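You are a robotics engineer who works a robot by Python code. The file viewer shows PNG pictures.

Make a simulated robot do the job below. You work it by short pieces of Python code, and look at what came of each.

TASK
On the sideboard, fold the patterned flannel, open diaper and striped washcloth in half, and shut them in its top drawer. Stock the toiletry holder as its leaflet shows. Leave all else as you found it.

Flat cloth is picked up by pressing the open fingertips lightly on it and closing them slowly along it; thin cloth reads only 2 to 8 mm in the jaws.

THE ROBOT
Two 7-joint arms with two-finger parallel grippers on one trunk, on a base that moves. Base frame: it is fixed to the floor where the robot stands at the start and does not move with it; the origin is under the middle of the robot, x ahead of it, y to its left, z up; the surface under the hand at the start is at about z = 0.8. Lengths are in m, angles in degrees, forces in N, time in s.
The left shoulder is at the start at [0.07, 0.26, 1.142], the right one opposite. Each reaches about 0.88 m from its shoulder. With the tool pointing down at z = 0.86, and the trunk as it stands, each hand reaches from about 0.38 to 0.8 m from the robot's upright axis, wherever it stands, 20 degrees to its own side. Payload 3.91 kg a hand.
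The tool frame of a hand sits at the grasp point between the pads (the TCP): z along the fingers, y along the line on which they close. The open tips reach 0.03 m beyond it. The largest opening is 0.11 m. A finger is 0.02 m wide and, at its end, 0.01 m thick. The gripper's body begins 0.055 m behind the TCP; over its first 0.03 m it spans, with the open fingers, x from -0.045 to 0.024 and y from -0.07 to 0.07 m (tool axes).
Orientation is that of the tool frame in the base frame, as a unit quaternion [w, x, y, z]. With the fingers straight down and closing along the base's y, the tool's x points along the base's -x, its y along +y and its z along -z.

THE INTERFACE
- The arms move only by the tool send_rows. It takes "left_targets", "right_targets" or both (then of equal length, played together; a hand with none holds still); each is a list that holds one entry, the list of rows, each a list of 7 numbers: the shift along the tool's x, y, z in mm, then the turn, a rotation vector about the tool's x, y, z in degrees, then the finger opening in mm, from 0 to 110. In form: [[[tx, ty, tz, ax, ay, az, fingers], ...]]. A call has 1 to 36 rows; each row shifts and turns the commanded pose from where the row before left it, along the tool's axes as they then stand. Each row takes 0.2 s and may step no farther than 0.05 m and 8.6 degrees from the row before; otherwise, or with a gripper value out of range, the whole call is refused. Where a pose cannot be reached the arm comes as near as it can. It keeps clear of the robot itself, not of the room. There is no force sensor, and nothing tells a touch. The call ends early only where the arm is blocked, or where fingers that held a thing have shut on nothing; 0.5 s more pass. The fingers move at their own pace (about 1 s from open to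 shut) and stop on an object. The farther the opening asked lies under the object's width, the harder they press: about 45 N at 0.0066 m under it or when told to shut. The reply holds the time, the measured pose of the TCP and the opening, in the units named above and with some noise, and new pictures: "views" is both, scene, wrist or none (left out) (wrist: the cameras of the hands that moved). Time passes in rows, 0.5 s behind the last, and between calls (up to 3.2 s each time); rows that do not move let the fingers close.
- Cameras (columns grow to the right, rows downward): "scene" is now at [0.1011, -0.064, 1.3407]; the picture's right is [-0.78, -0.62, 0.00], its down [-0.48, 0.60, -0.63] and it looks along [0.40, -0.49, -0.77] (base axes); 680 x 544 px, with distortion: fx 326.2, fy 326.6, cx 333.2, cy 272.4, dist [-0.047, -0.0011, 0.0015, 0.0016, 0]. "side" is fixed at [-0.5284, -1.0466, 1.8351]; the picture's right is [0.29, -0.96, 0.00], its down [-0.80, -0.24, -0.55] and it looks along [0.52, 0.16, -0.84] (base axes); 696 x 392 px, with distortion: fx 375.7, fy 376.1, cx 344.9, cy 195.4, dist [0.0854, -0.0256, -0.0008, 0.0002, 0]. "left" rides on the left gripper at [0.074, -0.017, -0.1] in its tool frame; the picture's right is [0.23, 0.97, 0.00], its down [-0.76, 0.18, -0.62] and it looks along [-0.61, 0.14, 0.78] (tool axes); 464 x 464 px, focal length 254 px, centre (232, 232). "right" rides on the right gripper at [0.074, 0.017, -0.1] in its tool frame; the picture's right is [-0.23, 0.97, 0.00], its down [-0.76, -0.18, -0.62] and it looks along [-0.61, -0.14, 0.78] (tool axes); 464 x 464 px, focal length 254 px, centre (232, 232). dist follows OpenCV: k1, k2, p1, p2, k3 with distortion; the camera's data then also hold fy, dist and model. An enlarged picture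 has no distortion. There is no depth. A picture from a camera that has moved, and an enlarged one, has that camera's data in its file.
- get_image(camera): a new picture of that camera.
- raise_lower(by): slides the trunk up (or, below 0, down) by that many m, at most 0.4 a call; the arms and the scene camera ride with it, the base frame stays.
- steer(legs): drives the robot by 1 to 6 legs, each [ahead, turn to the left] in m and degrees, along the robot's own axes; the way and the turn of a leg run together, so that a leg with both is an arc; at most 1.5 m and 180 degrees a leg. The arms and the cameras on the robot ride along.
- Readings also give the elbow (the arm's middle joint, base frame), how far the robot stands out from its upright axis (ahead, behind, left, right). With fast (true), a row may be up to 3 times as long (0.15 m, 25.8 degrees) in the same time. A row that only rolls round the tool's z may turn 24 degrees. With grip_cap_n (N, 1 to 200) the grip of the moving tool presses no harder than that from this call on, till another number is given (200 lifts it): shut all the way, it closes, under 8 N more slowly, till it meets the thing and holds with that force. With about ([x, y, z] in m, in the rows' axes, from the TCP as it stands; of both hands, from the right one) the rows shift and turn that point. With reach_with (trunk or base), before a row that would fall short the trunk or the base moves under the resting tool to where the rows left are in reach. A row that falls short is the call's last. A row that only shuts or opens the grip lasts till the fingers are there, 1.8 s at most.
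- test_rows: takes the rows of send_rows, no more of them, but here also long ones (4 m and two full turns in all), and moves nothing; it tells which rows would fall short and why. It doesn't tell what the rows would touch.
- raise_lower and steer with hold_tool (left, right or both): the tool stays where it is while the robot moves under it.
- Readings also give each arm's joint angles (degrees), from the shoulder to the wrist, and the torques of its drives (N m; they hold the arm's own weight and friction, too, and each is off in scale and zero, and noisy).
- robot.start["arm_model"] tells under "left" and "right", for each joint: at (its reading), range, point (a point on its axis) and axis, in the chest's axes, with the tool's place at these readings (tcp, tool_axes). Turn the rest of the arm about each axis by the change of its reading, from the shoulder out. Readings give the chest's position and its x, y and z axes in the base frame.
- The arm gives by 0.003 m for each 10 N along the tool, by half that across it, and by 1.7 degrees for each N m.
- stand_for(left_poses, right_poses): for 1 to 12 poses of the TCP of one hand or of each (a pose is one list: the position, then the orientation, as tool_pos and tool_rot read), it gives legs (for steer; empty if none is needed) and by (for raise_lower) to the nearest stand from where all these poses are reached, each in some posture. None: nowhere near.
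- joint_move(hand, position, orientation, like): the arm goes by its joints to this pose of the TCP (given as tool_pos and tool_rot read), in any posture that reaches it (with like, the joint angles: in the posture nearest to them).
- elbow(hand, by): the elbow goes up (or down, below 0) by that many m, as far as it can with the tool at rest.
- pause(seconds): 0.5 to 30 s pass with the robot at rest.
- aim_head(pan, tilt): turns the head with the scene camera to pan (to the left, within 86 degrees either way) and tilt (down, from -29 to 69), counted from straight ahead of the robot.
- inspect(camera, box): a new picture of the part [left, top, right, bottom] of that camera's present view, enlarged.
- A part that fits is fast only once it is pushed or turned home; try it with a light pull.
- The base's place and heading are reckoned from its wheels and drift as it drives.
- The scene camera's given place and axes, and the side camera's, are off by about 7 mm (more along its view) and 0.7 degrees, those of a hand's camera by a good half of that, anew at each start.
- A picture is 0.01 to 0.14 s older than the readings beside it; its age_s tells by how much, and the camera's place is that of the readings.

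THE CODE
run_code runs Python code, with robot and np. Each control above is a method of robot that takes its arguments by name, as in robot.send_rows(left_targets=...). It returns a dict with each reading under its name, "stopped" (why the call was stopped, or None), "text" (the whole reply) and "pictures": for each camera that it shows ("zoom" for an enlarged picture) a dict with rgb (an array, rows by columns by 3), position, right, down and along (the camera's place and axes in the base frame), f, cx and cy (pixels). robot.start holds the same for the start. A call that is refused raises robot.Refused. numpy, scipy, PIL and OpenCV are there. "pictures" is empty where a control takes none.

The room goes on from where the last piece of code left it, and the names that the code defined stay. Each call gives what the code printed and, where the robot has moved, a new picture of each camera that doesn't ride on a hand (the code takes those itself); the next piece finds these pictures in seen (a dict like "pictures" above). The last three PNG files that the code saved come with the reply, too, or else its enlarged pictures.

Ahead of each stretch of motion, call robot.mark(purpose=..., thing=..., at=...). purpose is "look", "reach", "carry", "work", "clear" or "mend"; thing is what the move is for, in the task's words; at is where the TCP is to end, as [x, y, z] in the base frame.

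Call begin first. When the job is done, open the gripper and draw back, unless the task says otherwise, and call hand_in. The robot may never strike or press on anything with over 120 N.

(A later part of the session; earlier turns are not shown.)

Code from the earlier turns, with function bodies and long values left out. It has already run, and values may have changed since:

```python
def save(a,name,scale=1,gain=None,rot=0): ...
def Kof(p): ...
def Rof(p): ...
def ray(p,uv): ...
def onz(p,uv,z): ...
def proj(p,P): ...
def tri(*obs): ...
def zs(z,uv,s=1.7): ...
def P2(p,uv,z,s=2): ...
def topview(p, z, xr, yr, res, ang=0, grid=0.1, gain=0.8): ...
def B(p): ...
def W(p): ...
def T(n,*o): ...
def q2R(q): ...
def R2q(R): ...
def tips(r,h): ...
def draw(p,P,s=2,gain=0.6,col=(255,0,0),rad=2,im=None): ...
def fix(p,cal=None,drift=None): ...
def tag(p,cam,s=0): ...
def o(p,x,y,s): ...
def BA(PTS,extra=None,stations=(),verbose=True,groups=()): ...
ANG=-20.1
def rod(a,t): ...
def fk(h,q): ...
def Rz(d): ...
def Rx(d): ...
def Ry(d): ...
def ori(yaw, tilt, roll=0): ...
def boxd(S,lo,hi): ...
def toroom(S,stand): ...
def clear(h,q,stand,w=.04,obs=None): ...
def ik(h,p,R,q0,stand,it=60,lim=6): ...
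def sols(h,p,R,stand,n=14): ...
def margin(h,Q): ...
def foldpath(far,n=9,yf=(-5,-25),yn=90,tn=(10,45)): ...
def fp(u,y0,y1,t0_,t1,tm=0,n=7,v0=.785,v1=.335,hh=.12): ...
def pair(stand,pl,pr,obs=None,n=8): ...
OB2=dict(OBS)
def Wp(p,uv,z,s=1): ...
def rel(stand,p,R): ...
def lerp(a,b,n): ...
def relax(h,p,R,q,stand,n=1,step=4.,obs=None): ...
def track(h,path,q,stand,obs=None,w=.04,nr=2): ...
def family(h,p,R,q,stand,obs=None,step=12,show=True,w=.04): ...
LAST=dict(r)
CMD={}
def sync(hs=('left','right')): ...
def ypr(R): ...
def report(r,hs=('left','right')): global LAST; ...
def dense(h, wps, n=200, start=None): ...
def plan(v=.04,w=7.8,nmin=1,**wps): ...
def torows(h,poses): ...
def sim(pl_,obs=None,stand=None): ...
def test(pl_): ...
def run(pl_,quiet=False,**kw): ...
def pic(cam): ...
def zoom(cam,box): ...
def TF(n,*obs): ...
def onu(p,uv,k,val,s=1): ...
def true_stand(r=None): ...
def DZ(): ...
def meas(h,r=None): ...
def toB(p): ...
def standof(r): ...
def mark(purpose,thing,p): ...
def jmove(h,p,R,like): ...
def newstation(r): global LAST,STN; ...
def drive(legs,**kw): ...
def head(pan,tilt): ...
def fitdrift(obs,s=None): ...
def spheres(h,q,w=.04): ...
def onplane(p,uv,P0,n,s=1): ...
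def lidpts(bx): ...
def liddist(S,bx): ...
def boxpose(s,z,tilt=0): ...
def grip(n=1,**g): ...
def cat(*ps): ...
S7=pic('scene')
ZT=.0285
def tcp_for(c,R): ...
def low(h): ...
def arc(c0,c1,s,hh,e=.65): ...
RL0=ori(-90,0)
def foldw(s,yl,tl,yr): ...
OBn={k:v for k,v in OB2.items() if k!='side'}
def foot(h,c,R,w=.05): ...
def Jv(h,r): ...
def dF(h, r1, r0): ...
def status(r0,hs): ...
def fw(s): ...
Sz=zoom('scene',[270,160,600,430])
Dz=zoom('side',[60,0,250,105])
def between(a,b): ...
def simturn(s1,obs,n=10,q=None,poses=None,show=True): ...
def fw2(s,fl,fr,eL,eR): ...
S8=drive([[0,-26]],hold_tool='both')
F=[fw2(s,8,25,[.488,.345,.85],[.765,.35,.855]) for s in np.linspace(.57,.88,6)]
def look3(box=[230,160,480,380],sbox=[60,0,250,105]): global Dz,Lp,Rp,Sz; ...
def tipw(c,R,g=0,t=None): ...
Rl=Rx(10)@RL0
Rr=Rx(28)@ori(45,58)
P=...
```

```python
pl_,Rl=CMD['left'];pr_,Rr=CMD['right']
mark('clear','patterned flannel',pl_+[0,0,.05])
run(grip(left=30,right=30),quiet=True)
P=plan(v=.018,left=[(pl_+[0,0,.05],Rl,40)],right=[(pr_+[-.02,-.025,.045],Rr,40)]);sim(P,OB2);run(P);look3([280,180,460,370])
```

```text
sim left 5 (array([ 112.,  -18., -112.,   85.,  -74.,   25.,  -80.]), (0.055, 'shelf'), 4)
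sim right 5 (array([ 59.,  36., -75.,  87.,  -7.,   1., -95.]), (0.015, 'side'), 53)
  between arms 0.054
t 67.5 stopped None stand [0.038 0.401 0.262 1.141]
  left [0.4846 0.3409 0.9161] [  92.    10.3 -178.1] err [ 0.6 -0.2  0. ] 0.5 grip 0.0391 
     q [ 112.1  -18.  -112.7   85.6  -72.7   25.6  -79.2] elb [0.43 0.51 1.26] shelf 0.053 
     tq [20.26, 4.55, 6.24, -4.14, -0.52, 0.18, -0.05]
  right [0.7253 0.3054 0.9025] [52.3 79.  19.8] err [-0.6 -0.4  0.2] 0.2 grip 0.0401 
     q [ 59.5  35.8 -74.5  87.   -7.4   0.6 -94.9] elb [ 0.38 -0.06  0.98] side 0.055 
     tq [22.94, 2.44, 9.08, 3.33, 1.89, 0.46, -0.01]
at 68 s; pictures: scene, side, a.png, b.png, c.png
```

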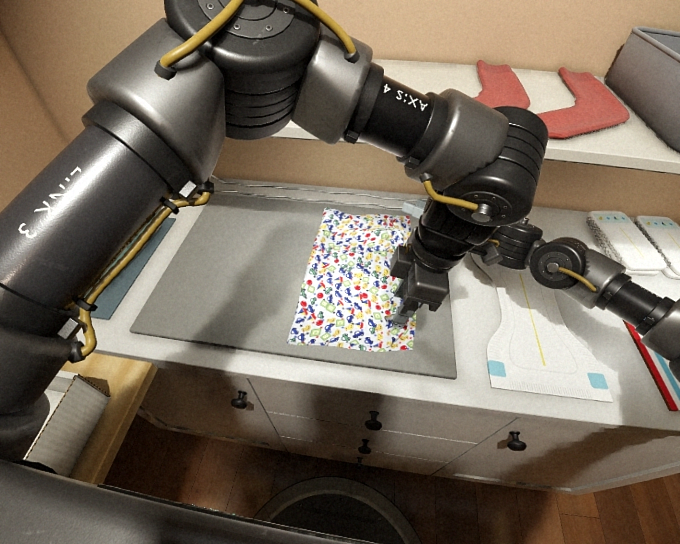

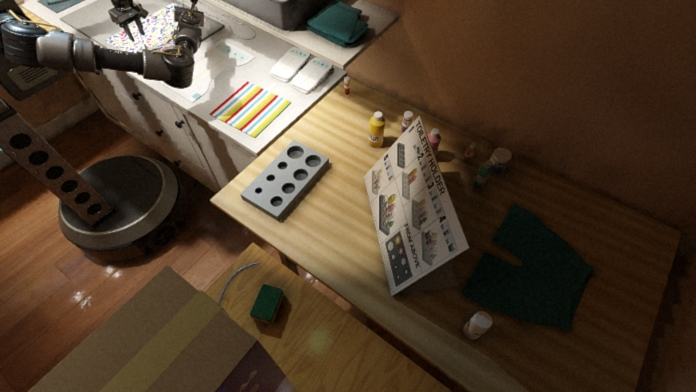

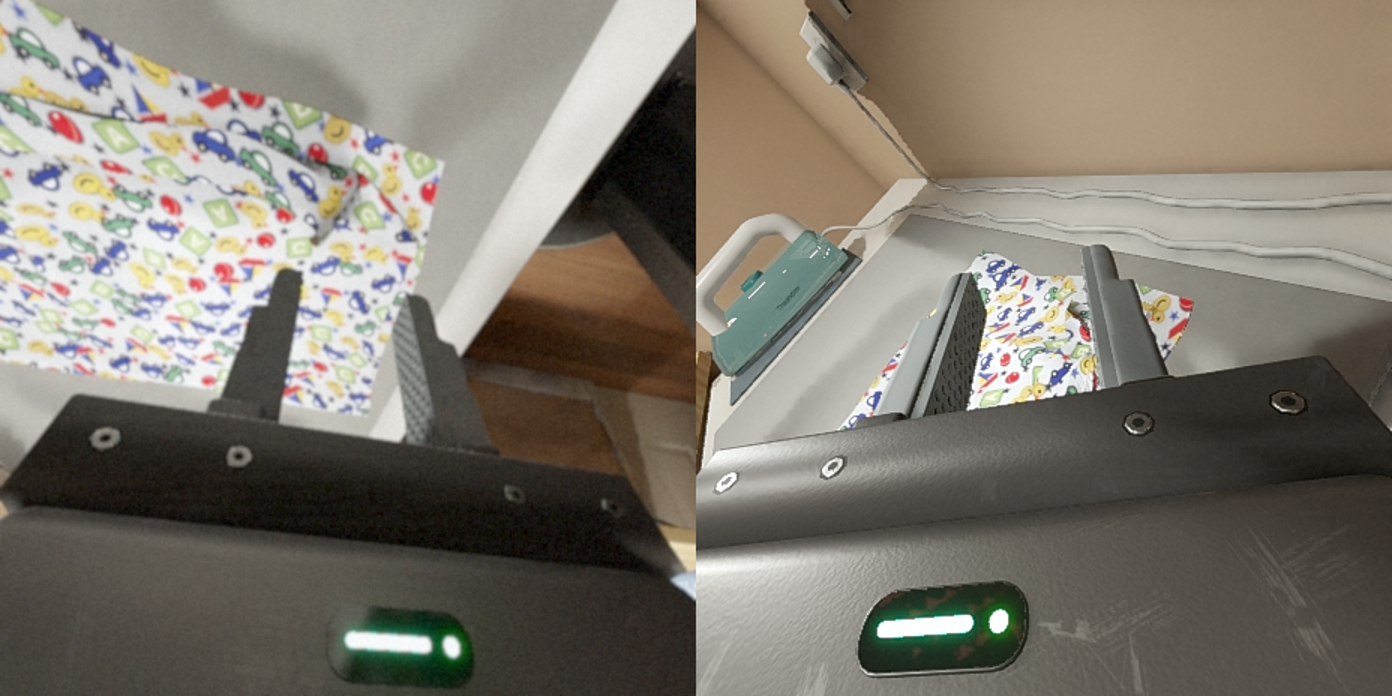

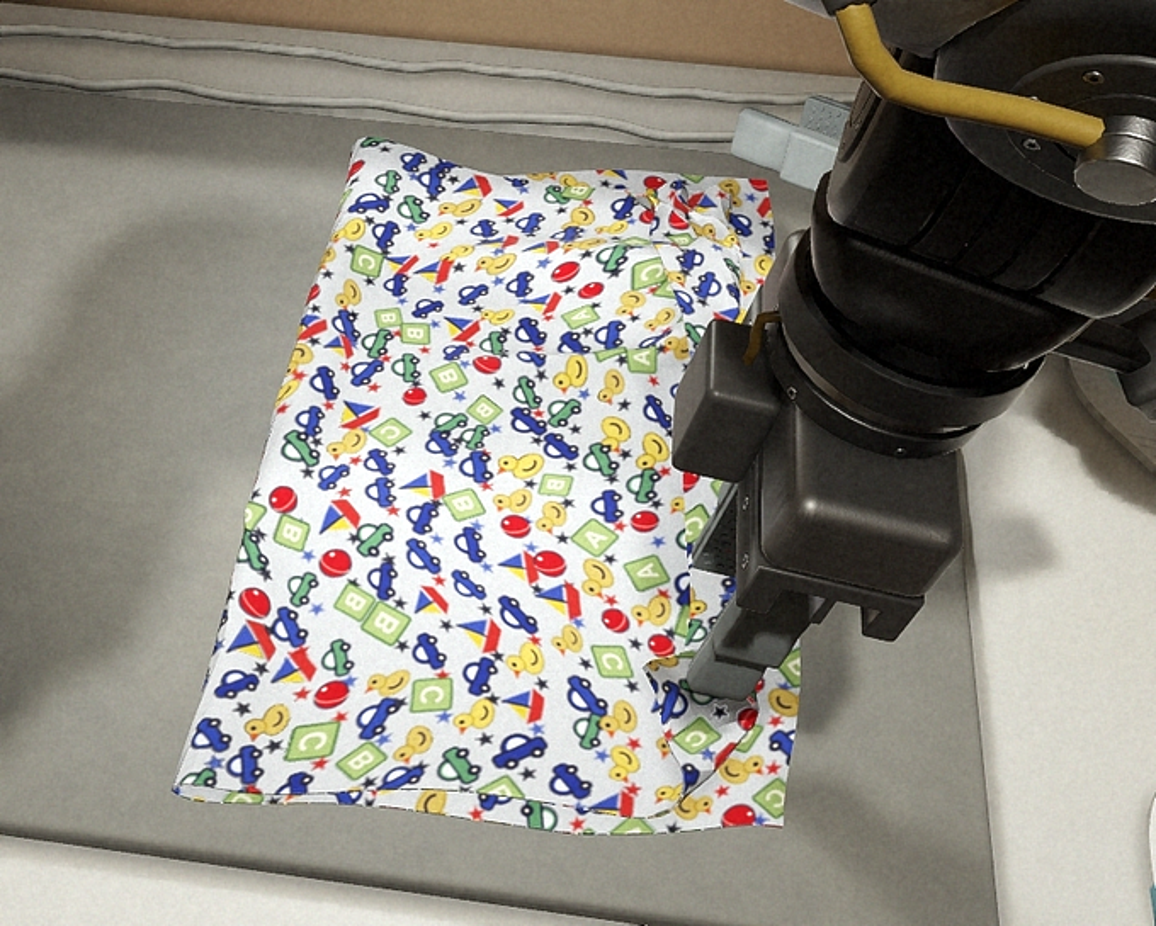

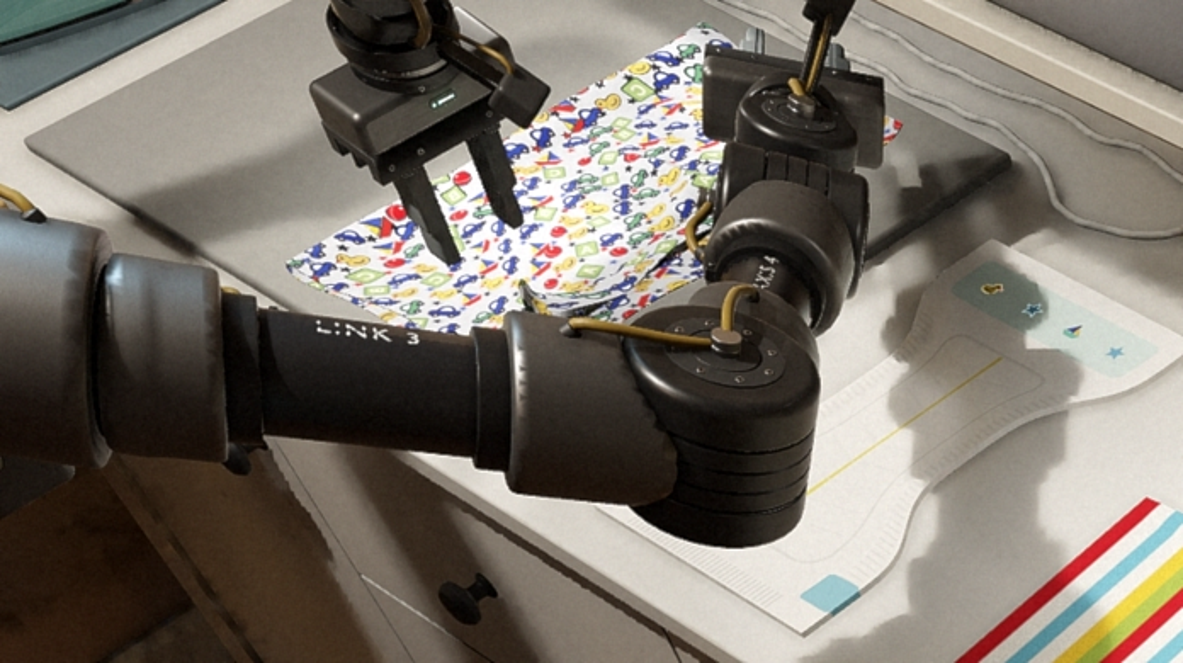

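```python
za=zoom('left',[0,20,320,240]);zb=zoom('right',[160,140,350,290]);zc=zoom('scene',[350,205,430,285]);zd=zoom('scene',[350,280,430,360])
save(np.hstack([za['rgb'],zb['rgb']]),'a.png',1.7,.9);save(zc['rgb'],'b.png',1.5);save(zd['rgb'],'c.png',1.5)
```

```text
at 68 s; pictures: a.png, b.png, c.png
```

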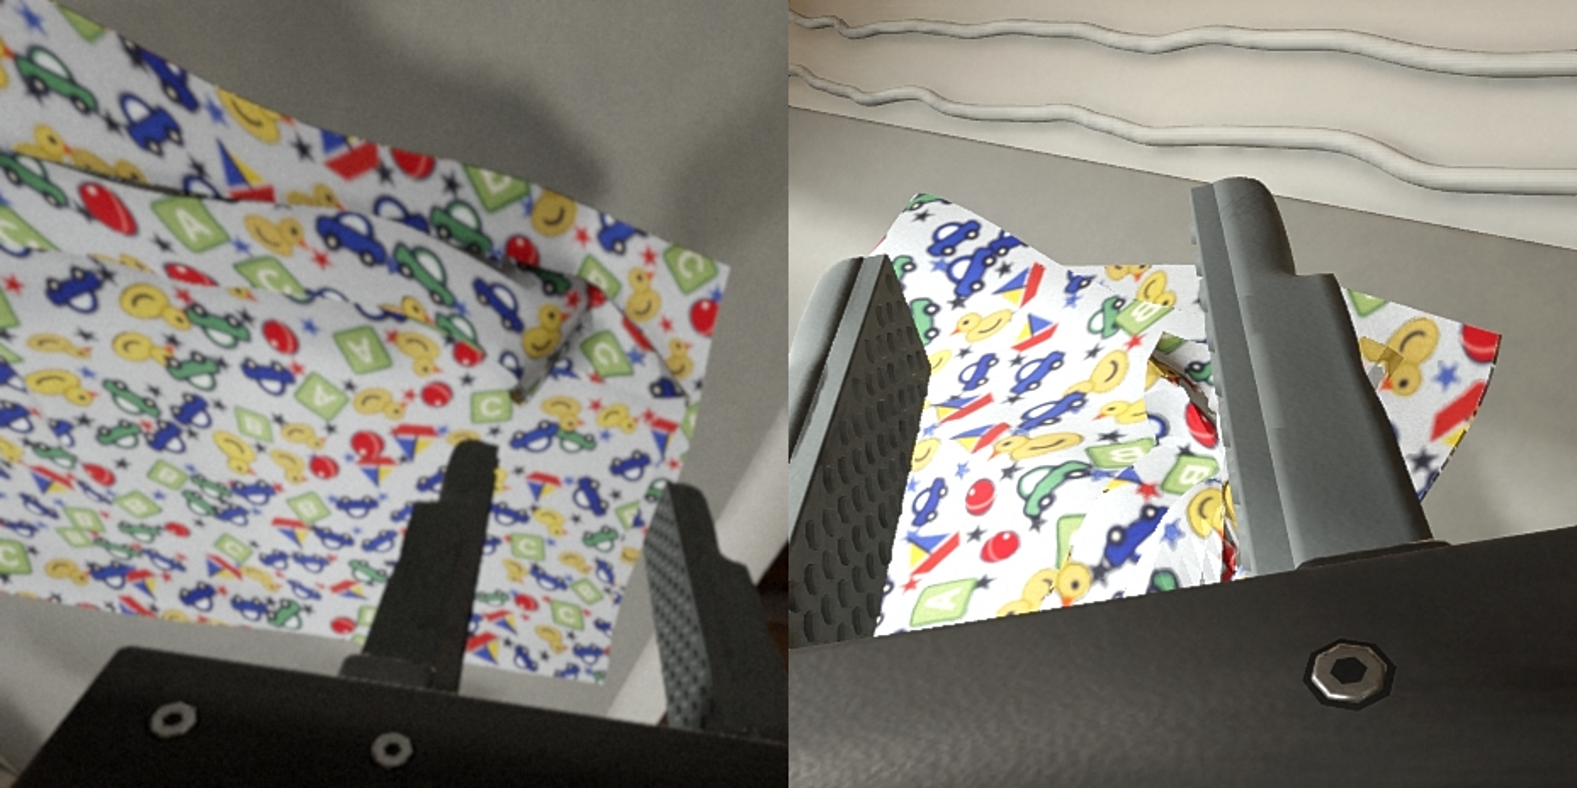

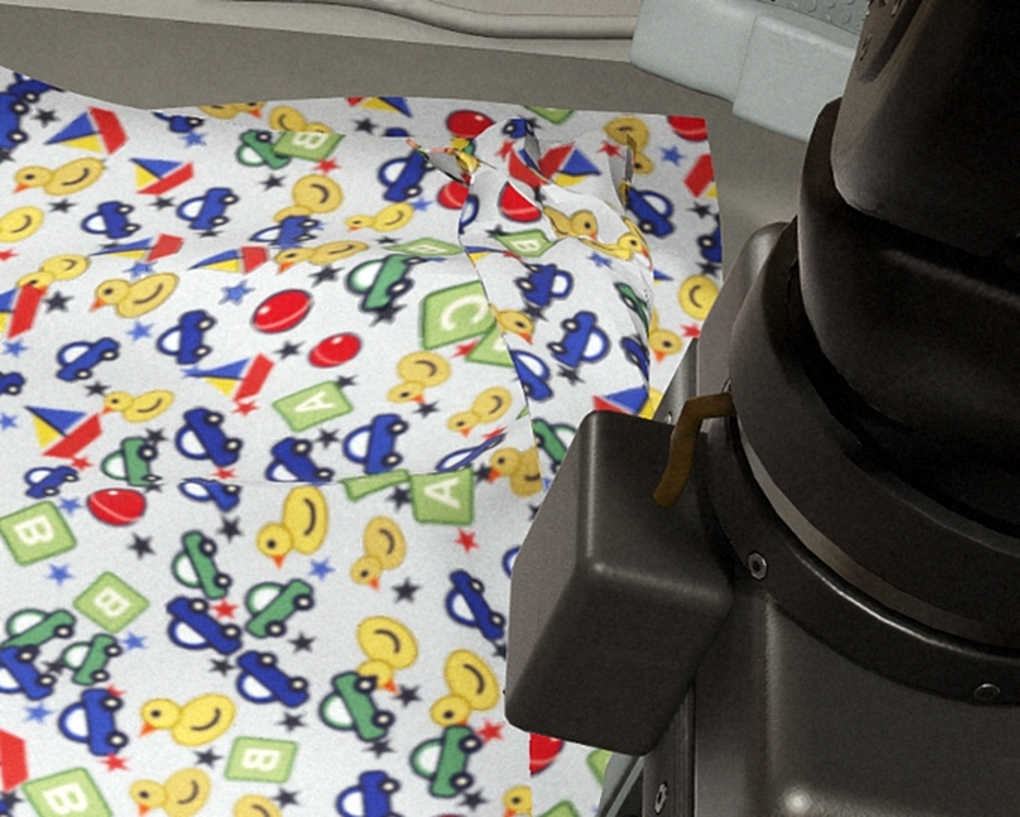

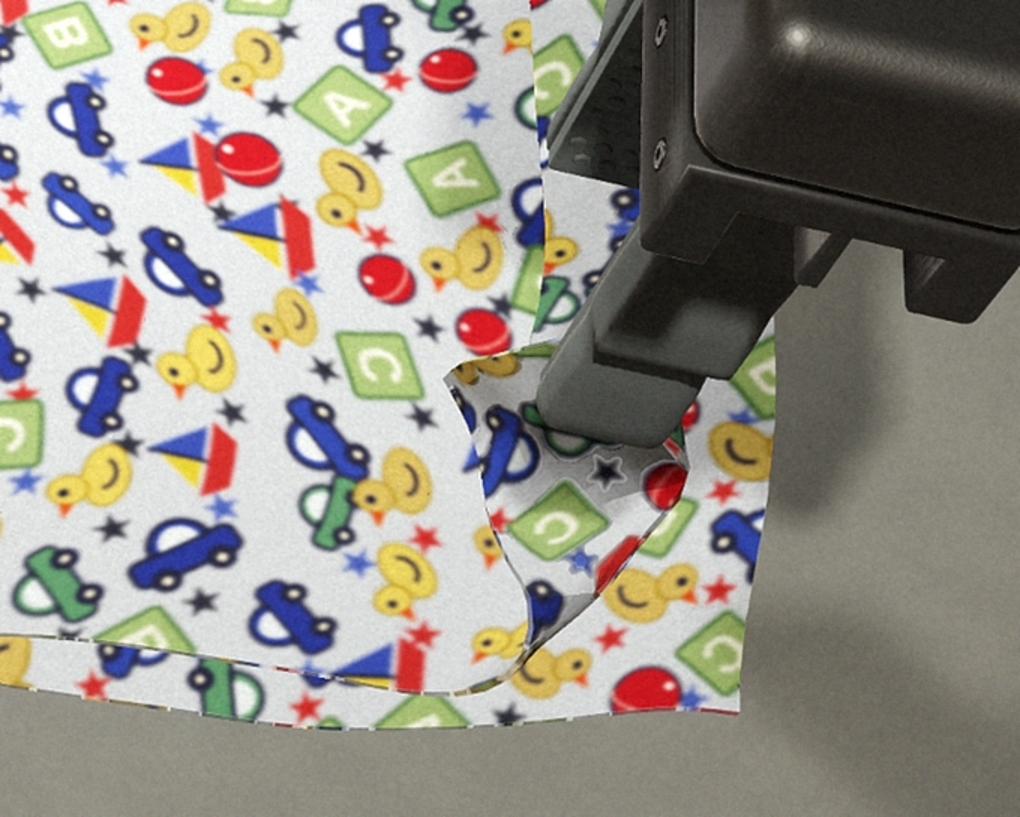

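```python
for n,a,b in(('ear tip',(445,378),(515,398)),('top C',(378,365),(491,405)),('top ball',(387,279),(434,394)),('top A',(452,178),(361,348)),('bottom ball',(648,694),(707,317)),('NR',(739,713),(730,267)),('hem C',(559,519),(604,354)),('hem ball',(663,486),(592,293))):
    TF(n,o(zd,*a,1.5),o(za,*b,1.7))
for n,a,b in(('top ball',(281,310),(980,497)),('top ball2',(335,350),(999,546)),('FR',(707,118),(1502,336)),('ear',(408,141),(1152,333)),('hem B',(527,243),(1195,470))):
    TF(n,o(zc,*a,1.5),o(zb,b[0]-789,b[1],1.7))
save(topview(fix(Sz),.82,(.4,.85),(.25,.58),.0005,ANG,grid=.05,gain=1),'a.png')
```

```text
ear tip [0.5019 0.3666 0.8226] [0.0002, 0.0002]
top C [0.5094 0.3783 0.8125] [0.0003, 0.0003]
top ball [0.5289 0.3781 0.813 ] [0.0009, 0.0009]
top A [0.5539 0.367  0.8129] [0.0006, 0.0006]
bottom ball [0.4489 0.3283 0.8145] [0.0004, 0.0004]
NR [0.448  0.3128 0.8138] [0.0005, 0.0005]
hem C [0.4772 0.3451 0.8204] [0.0003, 0.0003]
hem ball [0.486  0.3271 0.8213] [0.0001, 0.0001]
top ball [0.72   0.4141 0.8163] [0.0002, 0.0002]
top ball2 [0.7131 0.4011 0.8126] [0.0001, 0.0001]
FR [0.8017 0.3193 0.8156] [0.0002, 0.0002]
ear [0.7725 0.3898 0.825 ] [0.0004, 0.0004]
hem B [0.7501 0.3604 0.8172] [0.0002, 0.0002]
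at 68 s; pictures: a.png
```

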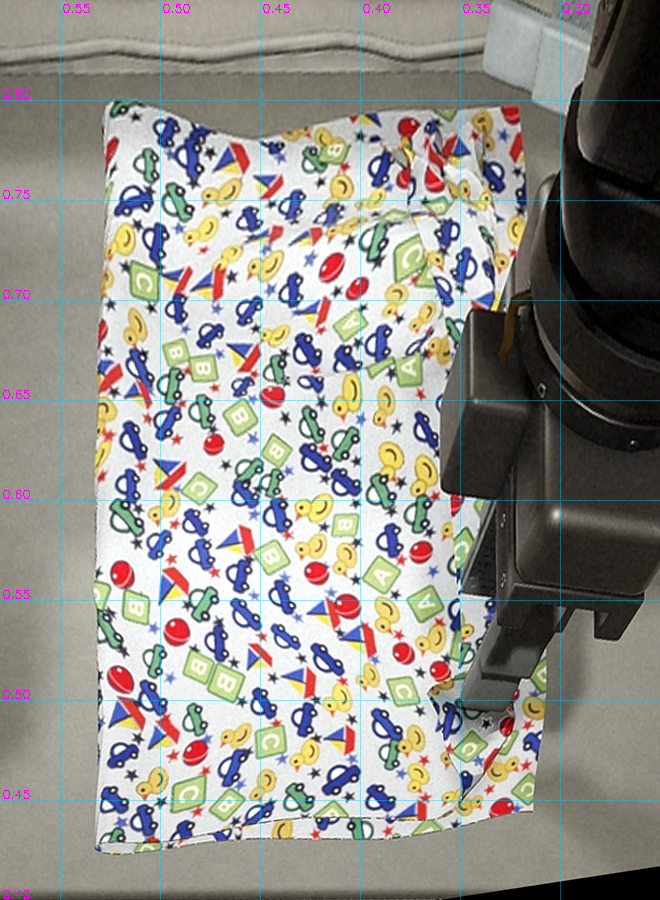

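```python
Rl=ori(-68,18);Rr=ori(62,58);zb_=.818
def cw(c,R,g,t):return (tcp_for(c,R),R,g,t)
wl=[cw([.51,.385,.86],Rl,60,1.2),cw([.522,.398,.83],Rl,62,2.2),cw([.523,.392,zb_],Rl,62,3)]
wr=[cw([.735,.40,.86],ori(58,66),58,1.2),cw([.733,.424,.832],Rr,62,2.2),cw([.733,.42,zb_],Rr,62,3)]
P1=plan(v=.022,left=wl,right=wr);sim(P1,OBn)
P2=plan(v=.012,left=wl+[cw([.518,.30,zb_],Rl,62,6)],right=wr+[cw([.738,.295,zb_],Rr,62,6)]);sim(P2,OBn)
print(np.round([W(x) for x in foot('l',[.523,.392,zb_],Rl,.062)],3),np.round([W(x) for x in foot('l',[.733,.42,zb_],Rr,.062)],3))
```

```text
sim left 8 (array([  97.,    8., -109.,  104.,  -54.,   -6.,  -64.]), (0.038, 'shelf'), 8)
sim right 8 (array([  72.,   21.,  -88.,   73.,  -24.,    1., -109.]), (0.034, 'shelf'), 44)
  between arms 0.044
sim left 23 (array([  96.,   -5., -108.,   92.,  -56.,   -3.,  -61.]), (0.038, 'shelf'), 7)
sim right 23 (array([  72.,   34.,  -88.,   75.,  -25.,   11., -112.]), (0.032, 'shelf'), 43)
  between arms 0.043
[[0.552 0.404 0.818]
 [0.559 0.407 0.818]
 [0.494 0.38  0.818]
 [0.487 0.377 0.818]] [[0.706 0.435 0.818]
 [0.699 0.438 0.818]
 [0.76  0.405 0.818]
 [0.767 0.402 0.818]]
at 68 s; pictures: none, as the robot has not moved
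```

```python
wl=[cw([.51,.39,.86],Rl,60,1.2),cw([.522,.408,.83],Rl,62,2.2),cw([.523,.404,zb_],Rl,62,3)]
mark('work','patterned flannel',tcp_for([.518,.305,zb_],Rl))
r0=LAST
run(plan(v=.022,left=wl,right=wr),quiet=True);status(r0,('left','right'))
r0=LAST
run(plan(v=.012,left=[cw([.518,.31,zb_],Rl,62,6),cw([.518,.298,zb_+.012],Rl,62,7.3)],right=[cw([.738,.305,zb_],Rr,62,6),cw([.738,.292,zb_+.012],Rr,62,7.3)]),quiet=True);status(r0,('left','right'))
look3([280,180,460,370])
```

```text
left tip [0.5231 0.4043 0.8177] err [ 0.2  0.2 -0.3] dF [ 0.9  3.2 -3.7] grip 0.0628
  right tip [0.733  0.4201 0.8179] err [ 0.   0.2 -0.1] dF [-1.2 -0.6  1.2] grip 0.0622
  left tip [0.5181 0.2976 0.8297] err [ 0.2 -0.6 -0.3] dF [-0.6 -0.4 -0.1] grip 0.0628
  right tip [0.7375 0.2917 0.8298] err [-0.4 -0.3 -0.2] dF [ 1.6  2.1 -1.5] grip 0.0622
at 73 s; pictures: scene, side, a.png, b.png, c.png
```

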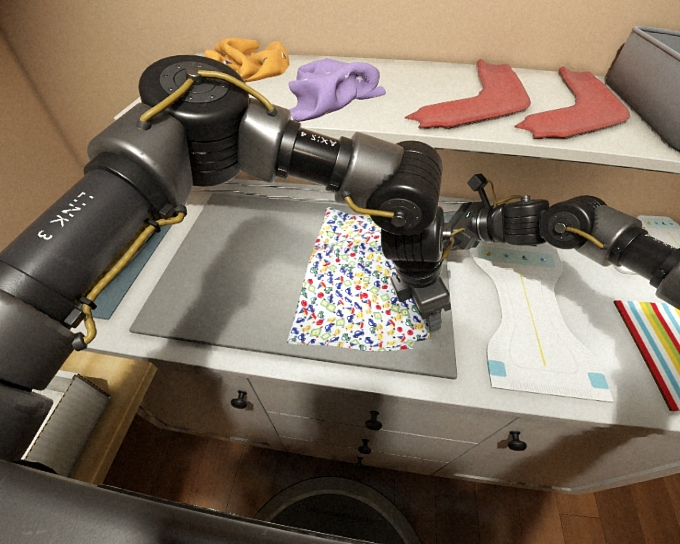

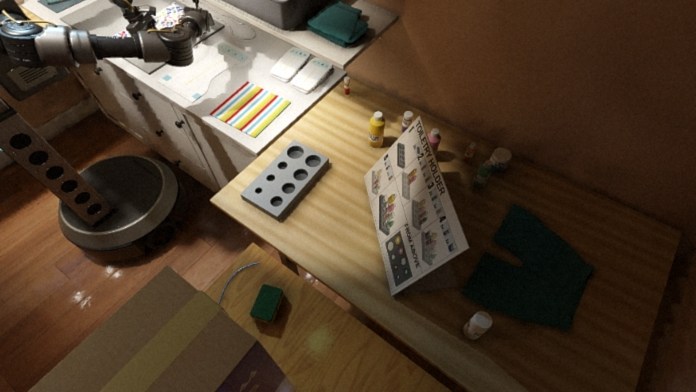

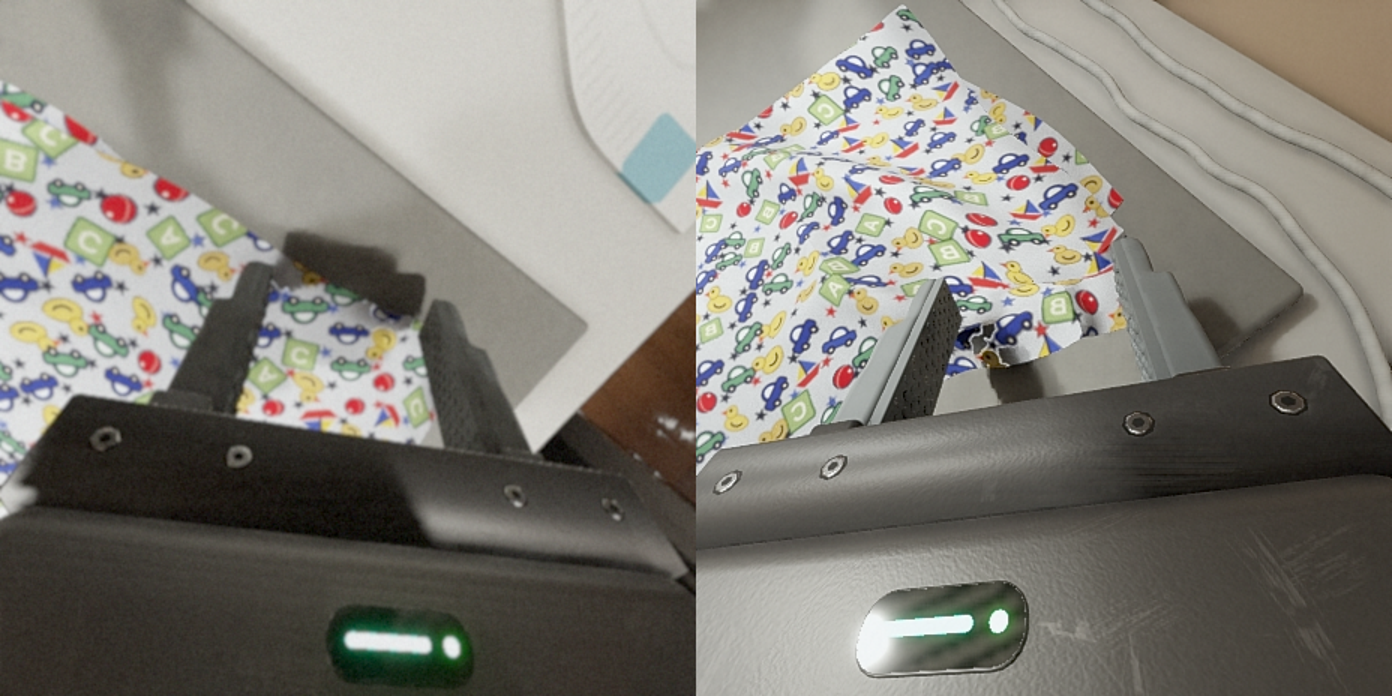

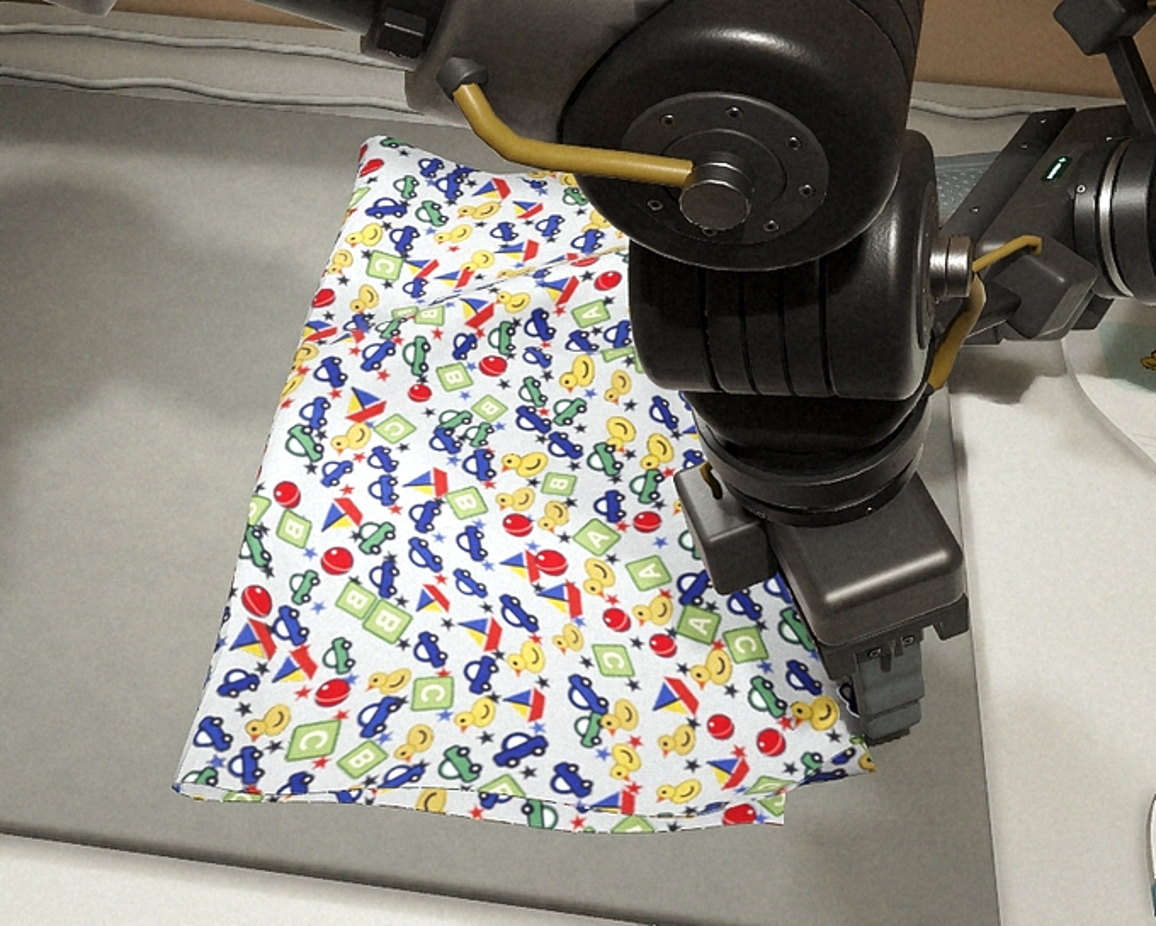

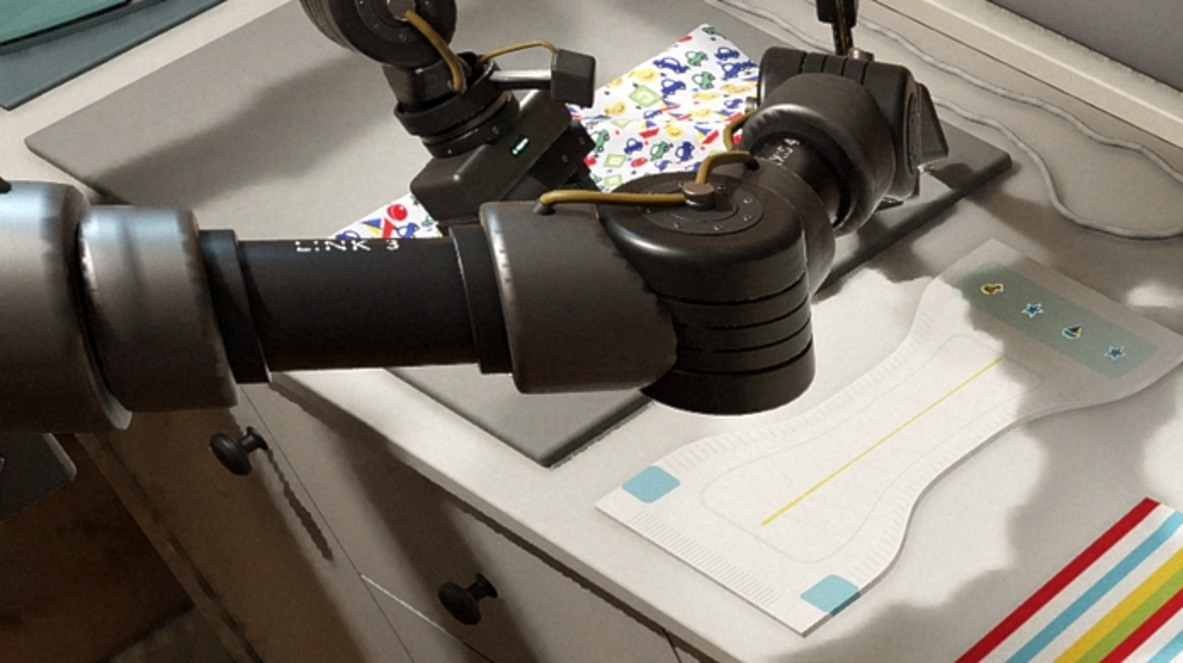

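```python
pl_,Rl=CMD['left'];pr_,Rr=CMD['right']
P=plan(v=.03,left=[(pl_+[-.01,0,.04],Rl,56),(np.array([.50,.25,.95]),ori(-50,42),50)],right=[(pr_+[-.015,-.01,.035],Rr,56),(np.array([.66,.10,.93]),ori(40,62),50)]);sim(P,OB2)
mark('clear','patterned flannel',[.66,.10,.93])
run(P);look3([280,180,460,370])
save(topview(fix(Sz),.814,(.4,.85),(.22,.58),.0005,ANG,grid=.05,gain=1),'b.png')
```

```text
sim left 9 (array([102.,  -5., -99., 108., -56., -29., -31.]), (0.052, 'shelf'), 18)
sim right 9 (array([ 71.,  65., -81., 106., -22.,  -5., -99.]), (-0.006, 'shelf'), 38)
  between arms 0.076
t 75.0 stopped None stand [0.038 0.401 0.262 1.141]
  left [0.5001 0.2496 0.9501] [-50.1  41.8   0.1] err [ 0.1 -0.4  0.1] 0.2 grip 0.0498 
     q [101.5  -5.  -98.8 108.5 -57.2 -29.4 -30.4] elb [0.47 0.59 1.21] shelf 0.055 
     tq [19.67, 2.52, 8.61, -1.32, 0.63, -0.78, -0.04]
  right [0.6589 0.0989 0.9308] [39.9 62.  -0. ] err [-1.1 -1.1  0.8] 0.1 grip 0.0519 
     q [ 70.8  64.5 -80.7 106.1 -22.1  -5.2 -98.7] elb [ 0.28 -0.19  1.08] shelf 0.012 
     tq [17.27, 4.75, 9.52, 1.91, 1.87, 0.16, -0.04]
at 75 s; pictures: scene, side, a.png, c.png, b.png
```

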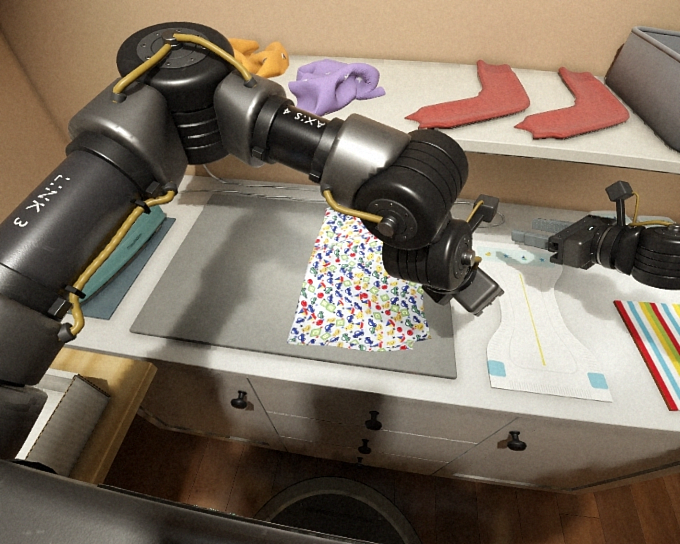

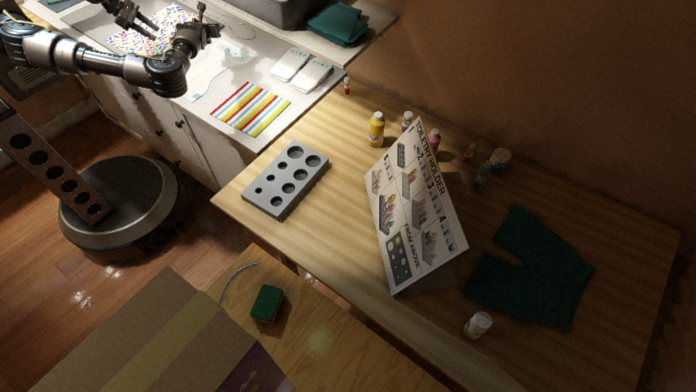

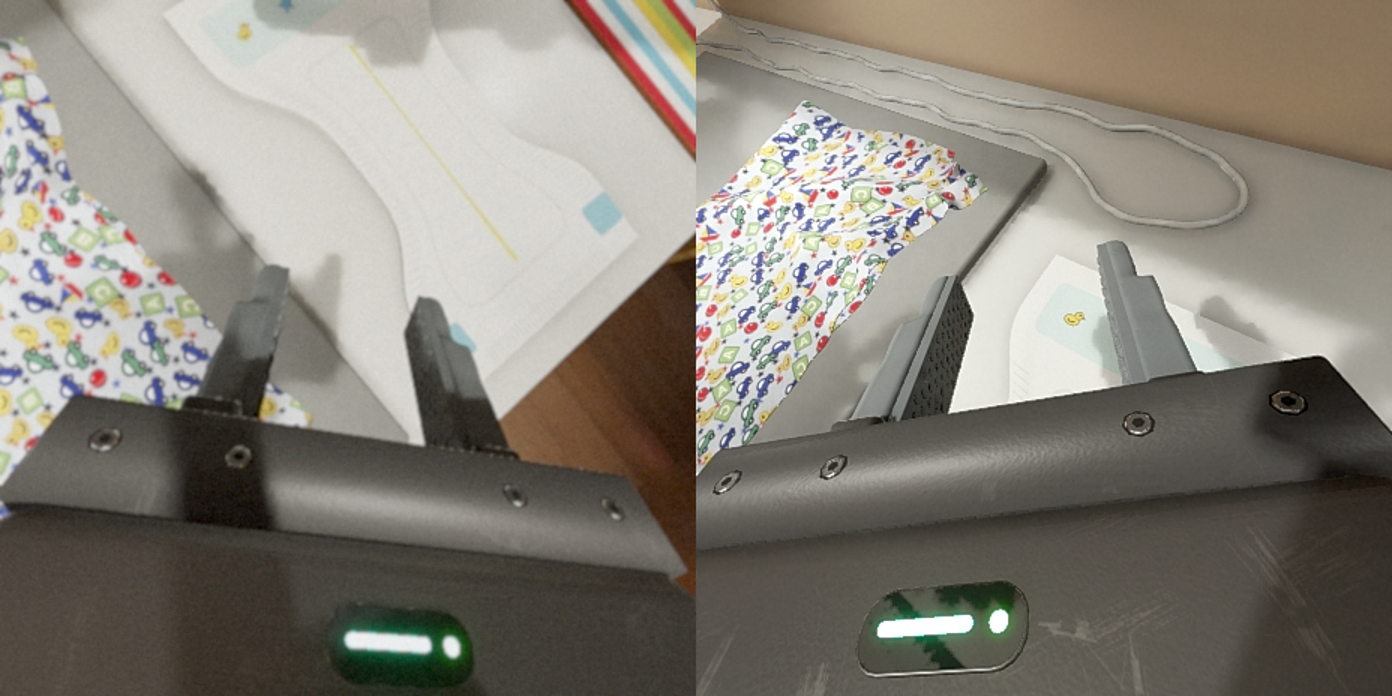

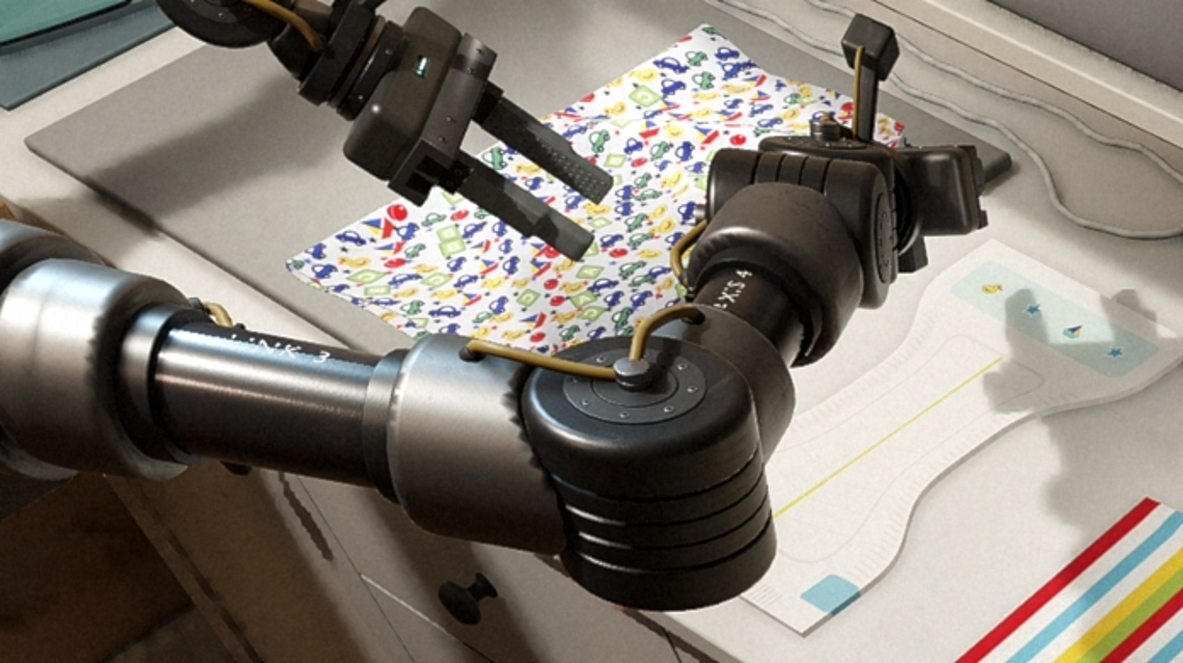

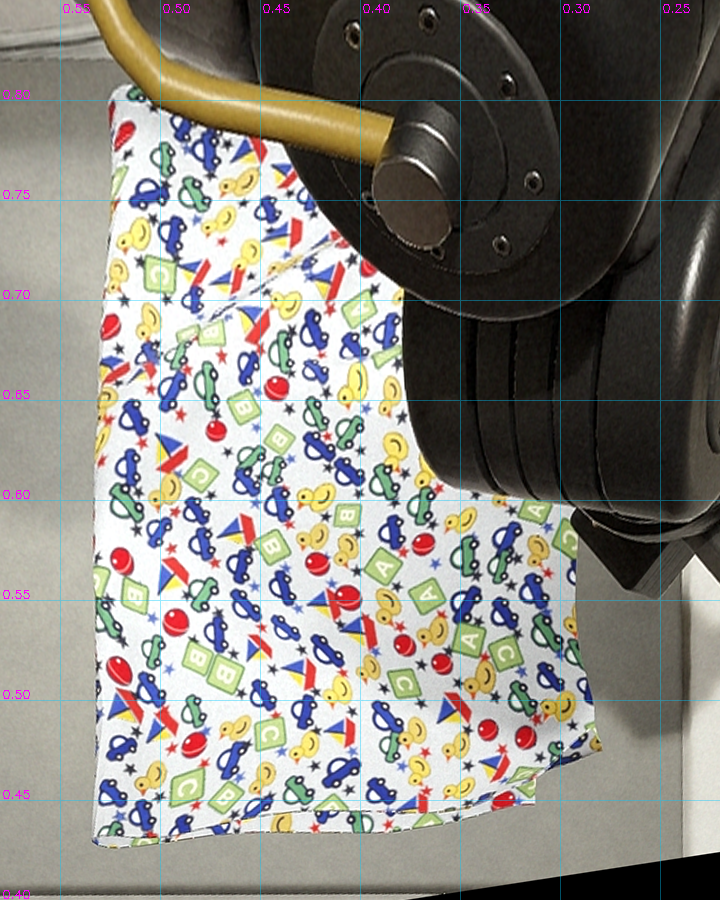

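```python
zb=zoom('right',[50,50,230,230]);za=zoom('left',[0,0,230,300]);zc=zoom('scene',[385,300,445,360])
save(zb['rgb'],'a.png',2,.9);save(za['rgb'],'b.png',2,.9);save(zc['rgb'],'c.png',1)
save(np.hstack([topview(fix(zb),.815,(.62,.85),(.22,.45),.0004,ANG,grid=.05,gain=1),topview(fix(za),.815,(.62,.85),(.22,.45),.0004,ANG,grid=.05,gain=1)]),'d.png')
```

```text
at 75 s; pictures: b.png, c.png, d.png
```

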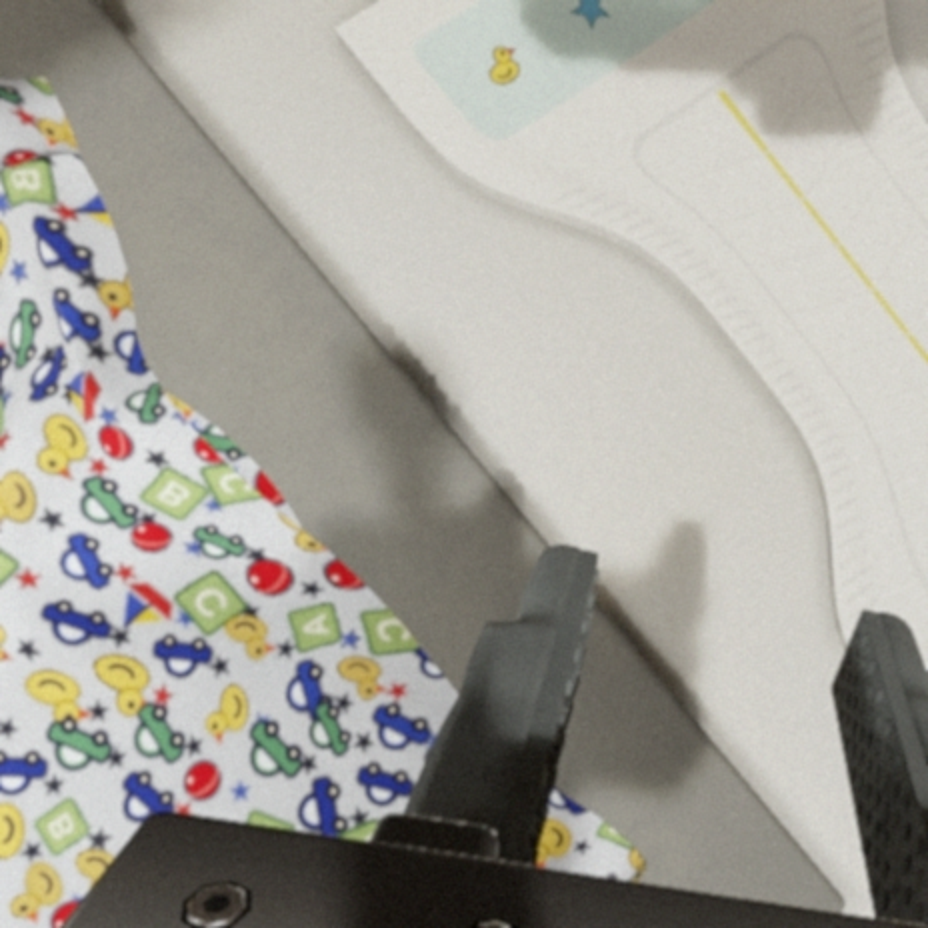

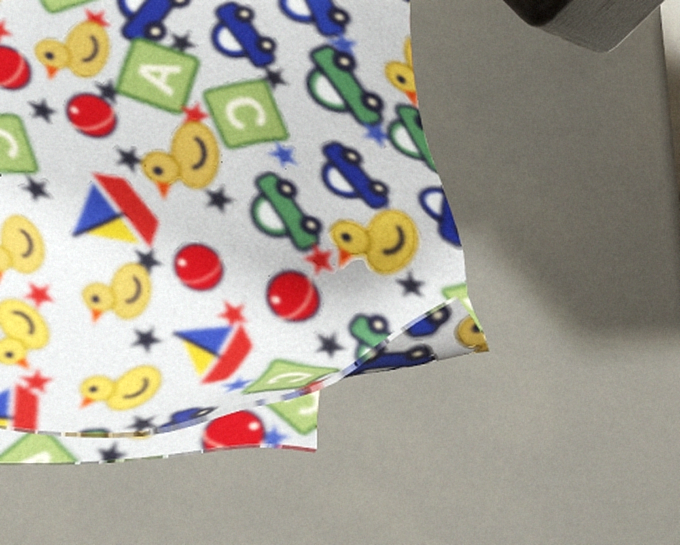

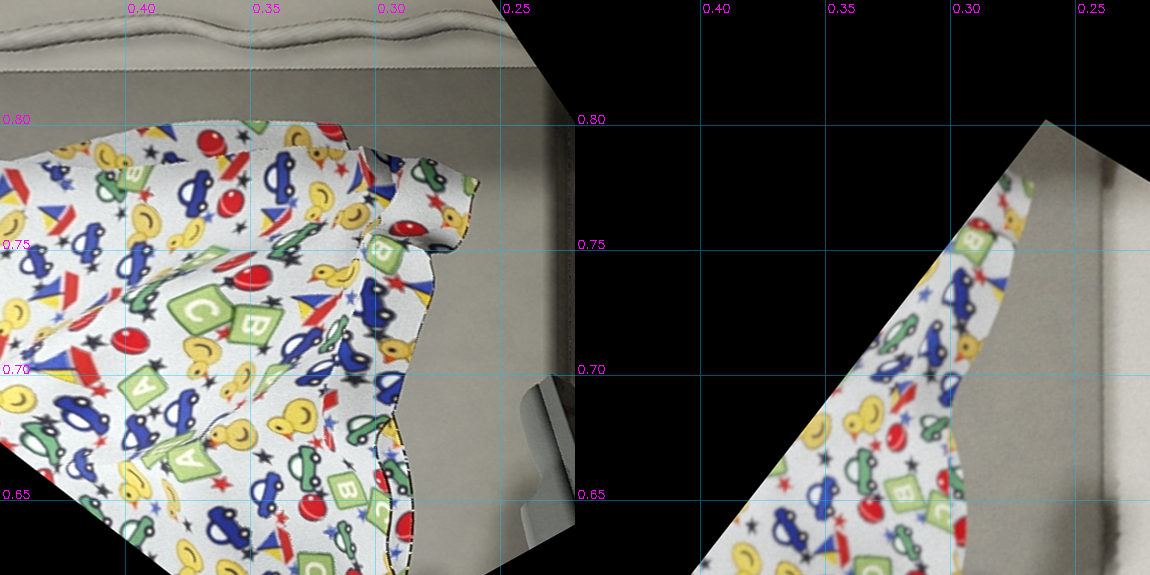

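```python
def sim(pl_,obs=None,stand=None,need=None):
    s=stand or standof(LAST);T_={};ok=True
    for h,ps in pl_.items():
        t=track(h,[x[:2] for x in ps],np.array(LAST[h+'_joint angles']),s,obs or OBn,w=max(x[2] for x in ps)/1000,nr=0);T_[h]=t
        print('sim',h,len(ps),None if t is None else (t[0][-1].round(),t[1],round(margin(h,t[0]))))
        ok=ok and t is not None and t[1][0]>(need or 0)
    if all(T_.values()):
        n=len(next(iter(pl_.values())));SS=[T_[h][2] if h in T_ else [toroom(spheres(h,np.array(LAST[h+'_joint angles'])),s)]*n for h in('left','right')]
        b=between(*SS);print('  between arms',b);ok=ok and b>(need or 0)
    if need is not None and not ok:raise RuntimeError('simulation says no')
    return T_
OBn['sidelow']=([.372,-.39,0],[.93,1.12,.78])
RD=ori(90,60);cD=np.array([.5815,.079,.805])
wr=[(np.array([.62,.075,.90]),ori(62,64),50,1),cw(cD+[0,-.005,.035],RD,50,2.2)]
wl=[(np.array([.46,.42,.99]),ori(-50,25),50,2.2)]
P=plan(v=.03,right=wr,left=wl);sim(P)
lift=[cw([.57,.079,.835],RD,0,3),cw([.52,.079,.88],RD,0,4),cw([.45,.079,.96],RD,0,5),cw([.41,.079,1.01],RD,0,6),cw([.43,.079,.96],RD,0,7),cw([.52,.079,.87],RD,0,8),cw([.585,.079,.815],RD,0,9)]
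T_=sim(plan(v=.03,right=wr+[cw(cD,RD,50,2.6)]+lift,left=wl+[(*wl[0][:3],9)]))
if T_['right']:print(T_['right'][0][::3].round())
```

```text
sim right 8 (array([  81.,   59., -100.,   77.,  -43.,   54., -146.]), (0.018, 'shelf'), 26)
sim left 8 (array([112.,  14., -95., 130., -67.,  -7., -23.]), (0.055, 'shelf'), 14)
  between arms 0.159
sim right 28 (array([  78.,   57., -100.,   74.,  -41.,   54., -148.]), (0.018, 'shelf'), 24)
sim left 28 (array([112.,  14., -95., 130., -66.,  -6., -23.]), (0.055, 'shelf'), 14)
  between arms 0.159
[[  70.   66.  -81.  105.  -21.   -1. -101.]
 [  69.   67.  -84.   96.  -22.   24. -115.]
 [  77.   63.  -93.   83.  -38.   48. -137.]
 [  78.   60.  -99.   79.  -42.   53. -146.]
 [  82.   72.  -94.   98.  -44.   47. -139.]
 [  87.   82.  -89.  113.  -47.   47. -130.]
 [  91.   87.  -86.  120.  -49.   48. -125.]
 [  84.   79.  -92.  109.  -44.   46. -134.]
 [  80.   68.  -96.   92.  -42.   48. -142.]
 [  78.   57. -100.   74.  -41.   54. -148.]]
at 75 s; pictures: none, as the robot has not moved
```

```python
mark('reach','open diaper',tcp_for(cD,RD))
run(P)
Rp=pic('right');Sz=zoom('scene',[440,220,660,420])
pts=[B([u,v,.804]) for u,v in((.4055,.178),(.4065,-.0215),(.7573,.18),(.757,-.02))]
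im=draw(fix(Rp),foot('r',cD,RD),2,1,(255,0,0),3);save(draw(fix(Rp),pts,2,1,(0,200,0),3,im),'a.png');save(draw(fix(Sz),pts+foot('r',cD,RD),1.5,1,(255,0,0),2),'b.png')
```

```text
t 77.1 stopped None stand [0.038 0.401 0.262 1.141]
  right [0.5804 0.0539 0.863 ] [89.8 60.   0.2] err [-1.1 -0.1  0.6] 0.4 grip 0.0519 
     q [  80.5   58.6  -99.3   77.1  -43.3   54.1 -146.3] elb [ 0.32 -0.17  1.1 ] shelf 0.021 
     tq [20.17, 2.57, 7.97, 0.04, 0.73, 0.8, -0.01]
  left [0.4595 0.4201 0.9903] [-49.9  25.1   0.3] err [-0.5  0.1  0.3] 0.2 grip 0.0498 
     q [112.3  14.3 -95.2 130.2 -66.6  -6.6 -22.2] elb [0.45 0.72 1.28] shelf 0.077 
     tq [19.33, 0.81, 7.38, -3.5, 0.2, -0.33, 0.03]
at 77 s; pictures: scene, side, a.png, b.png
```

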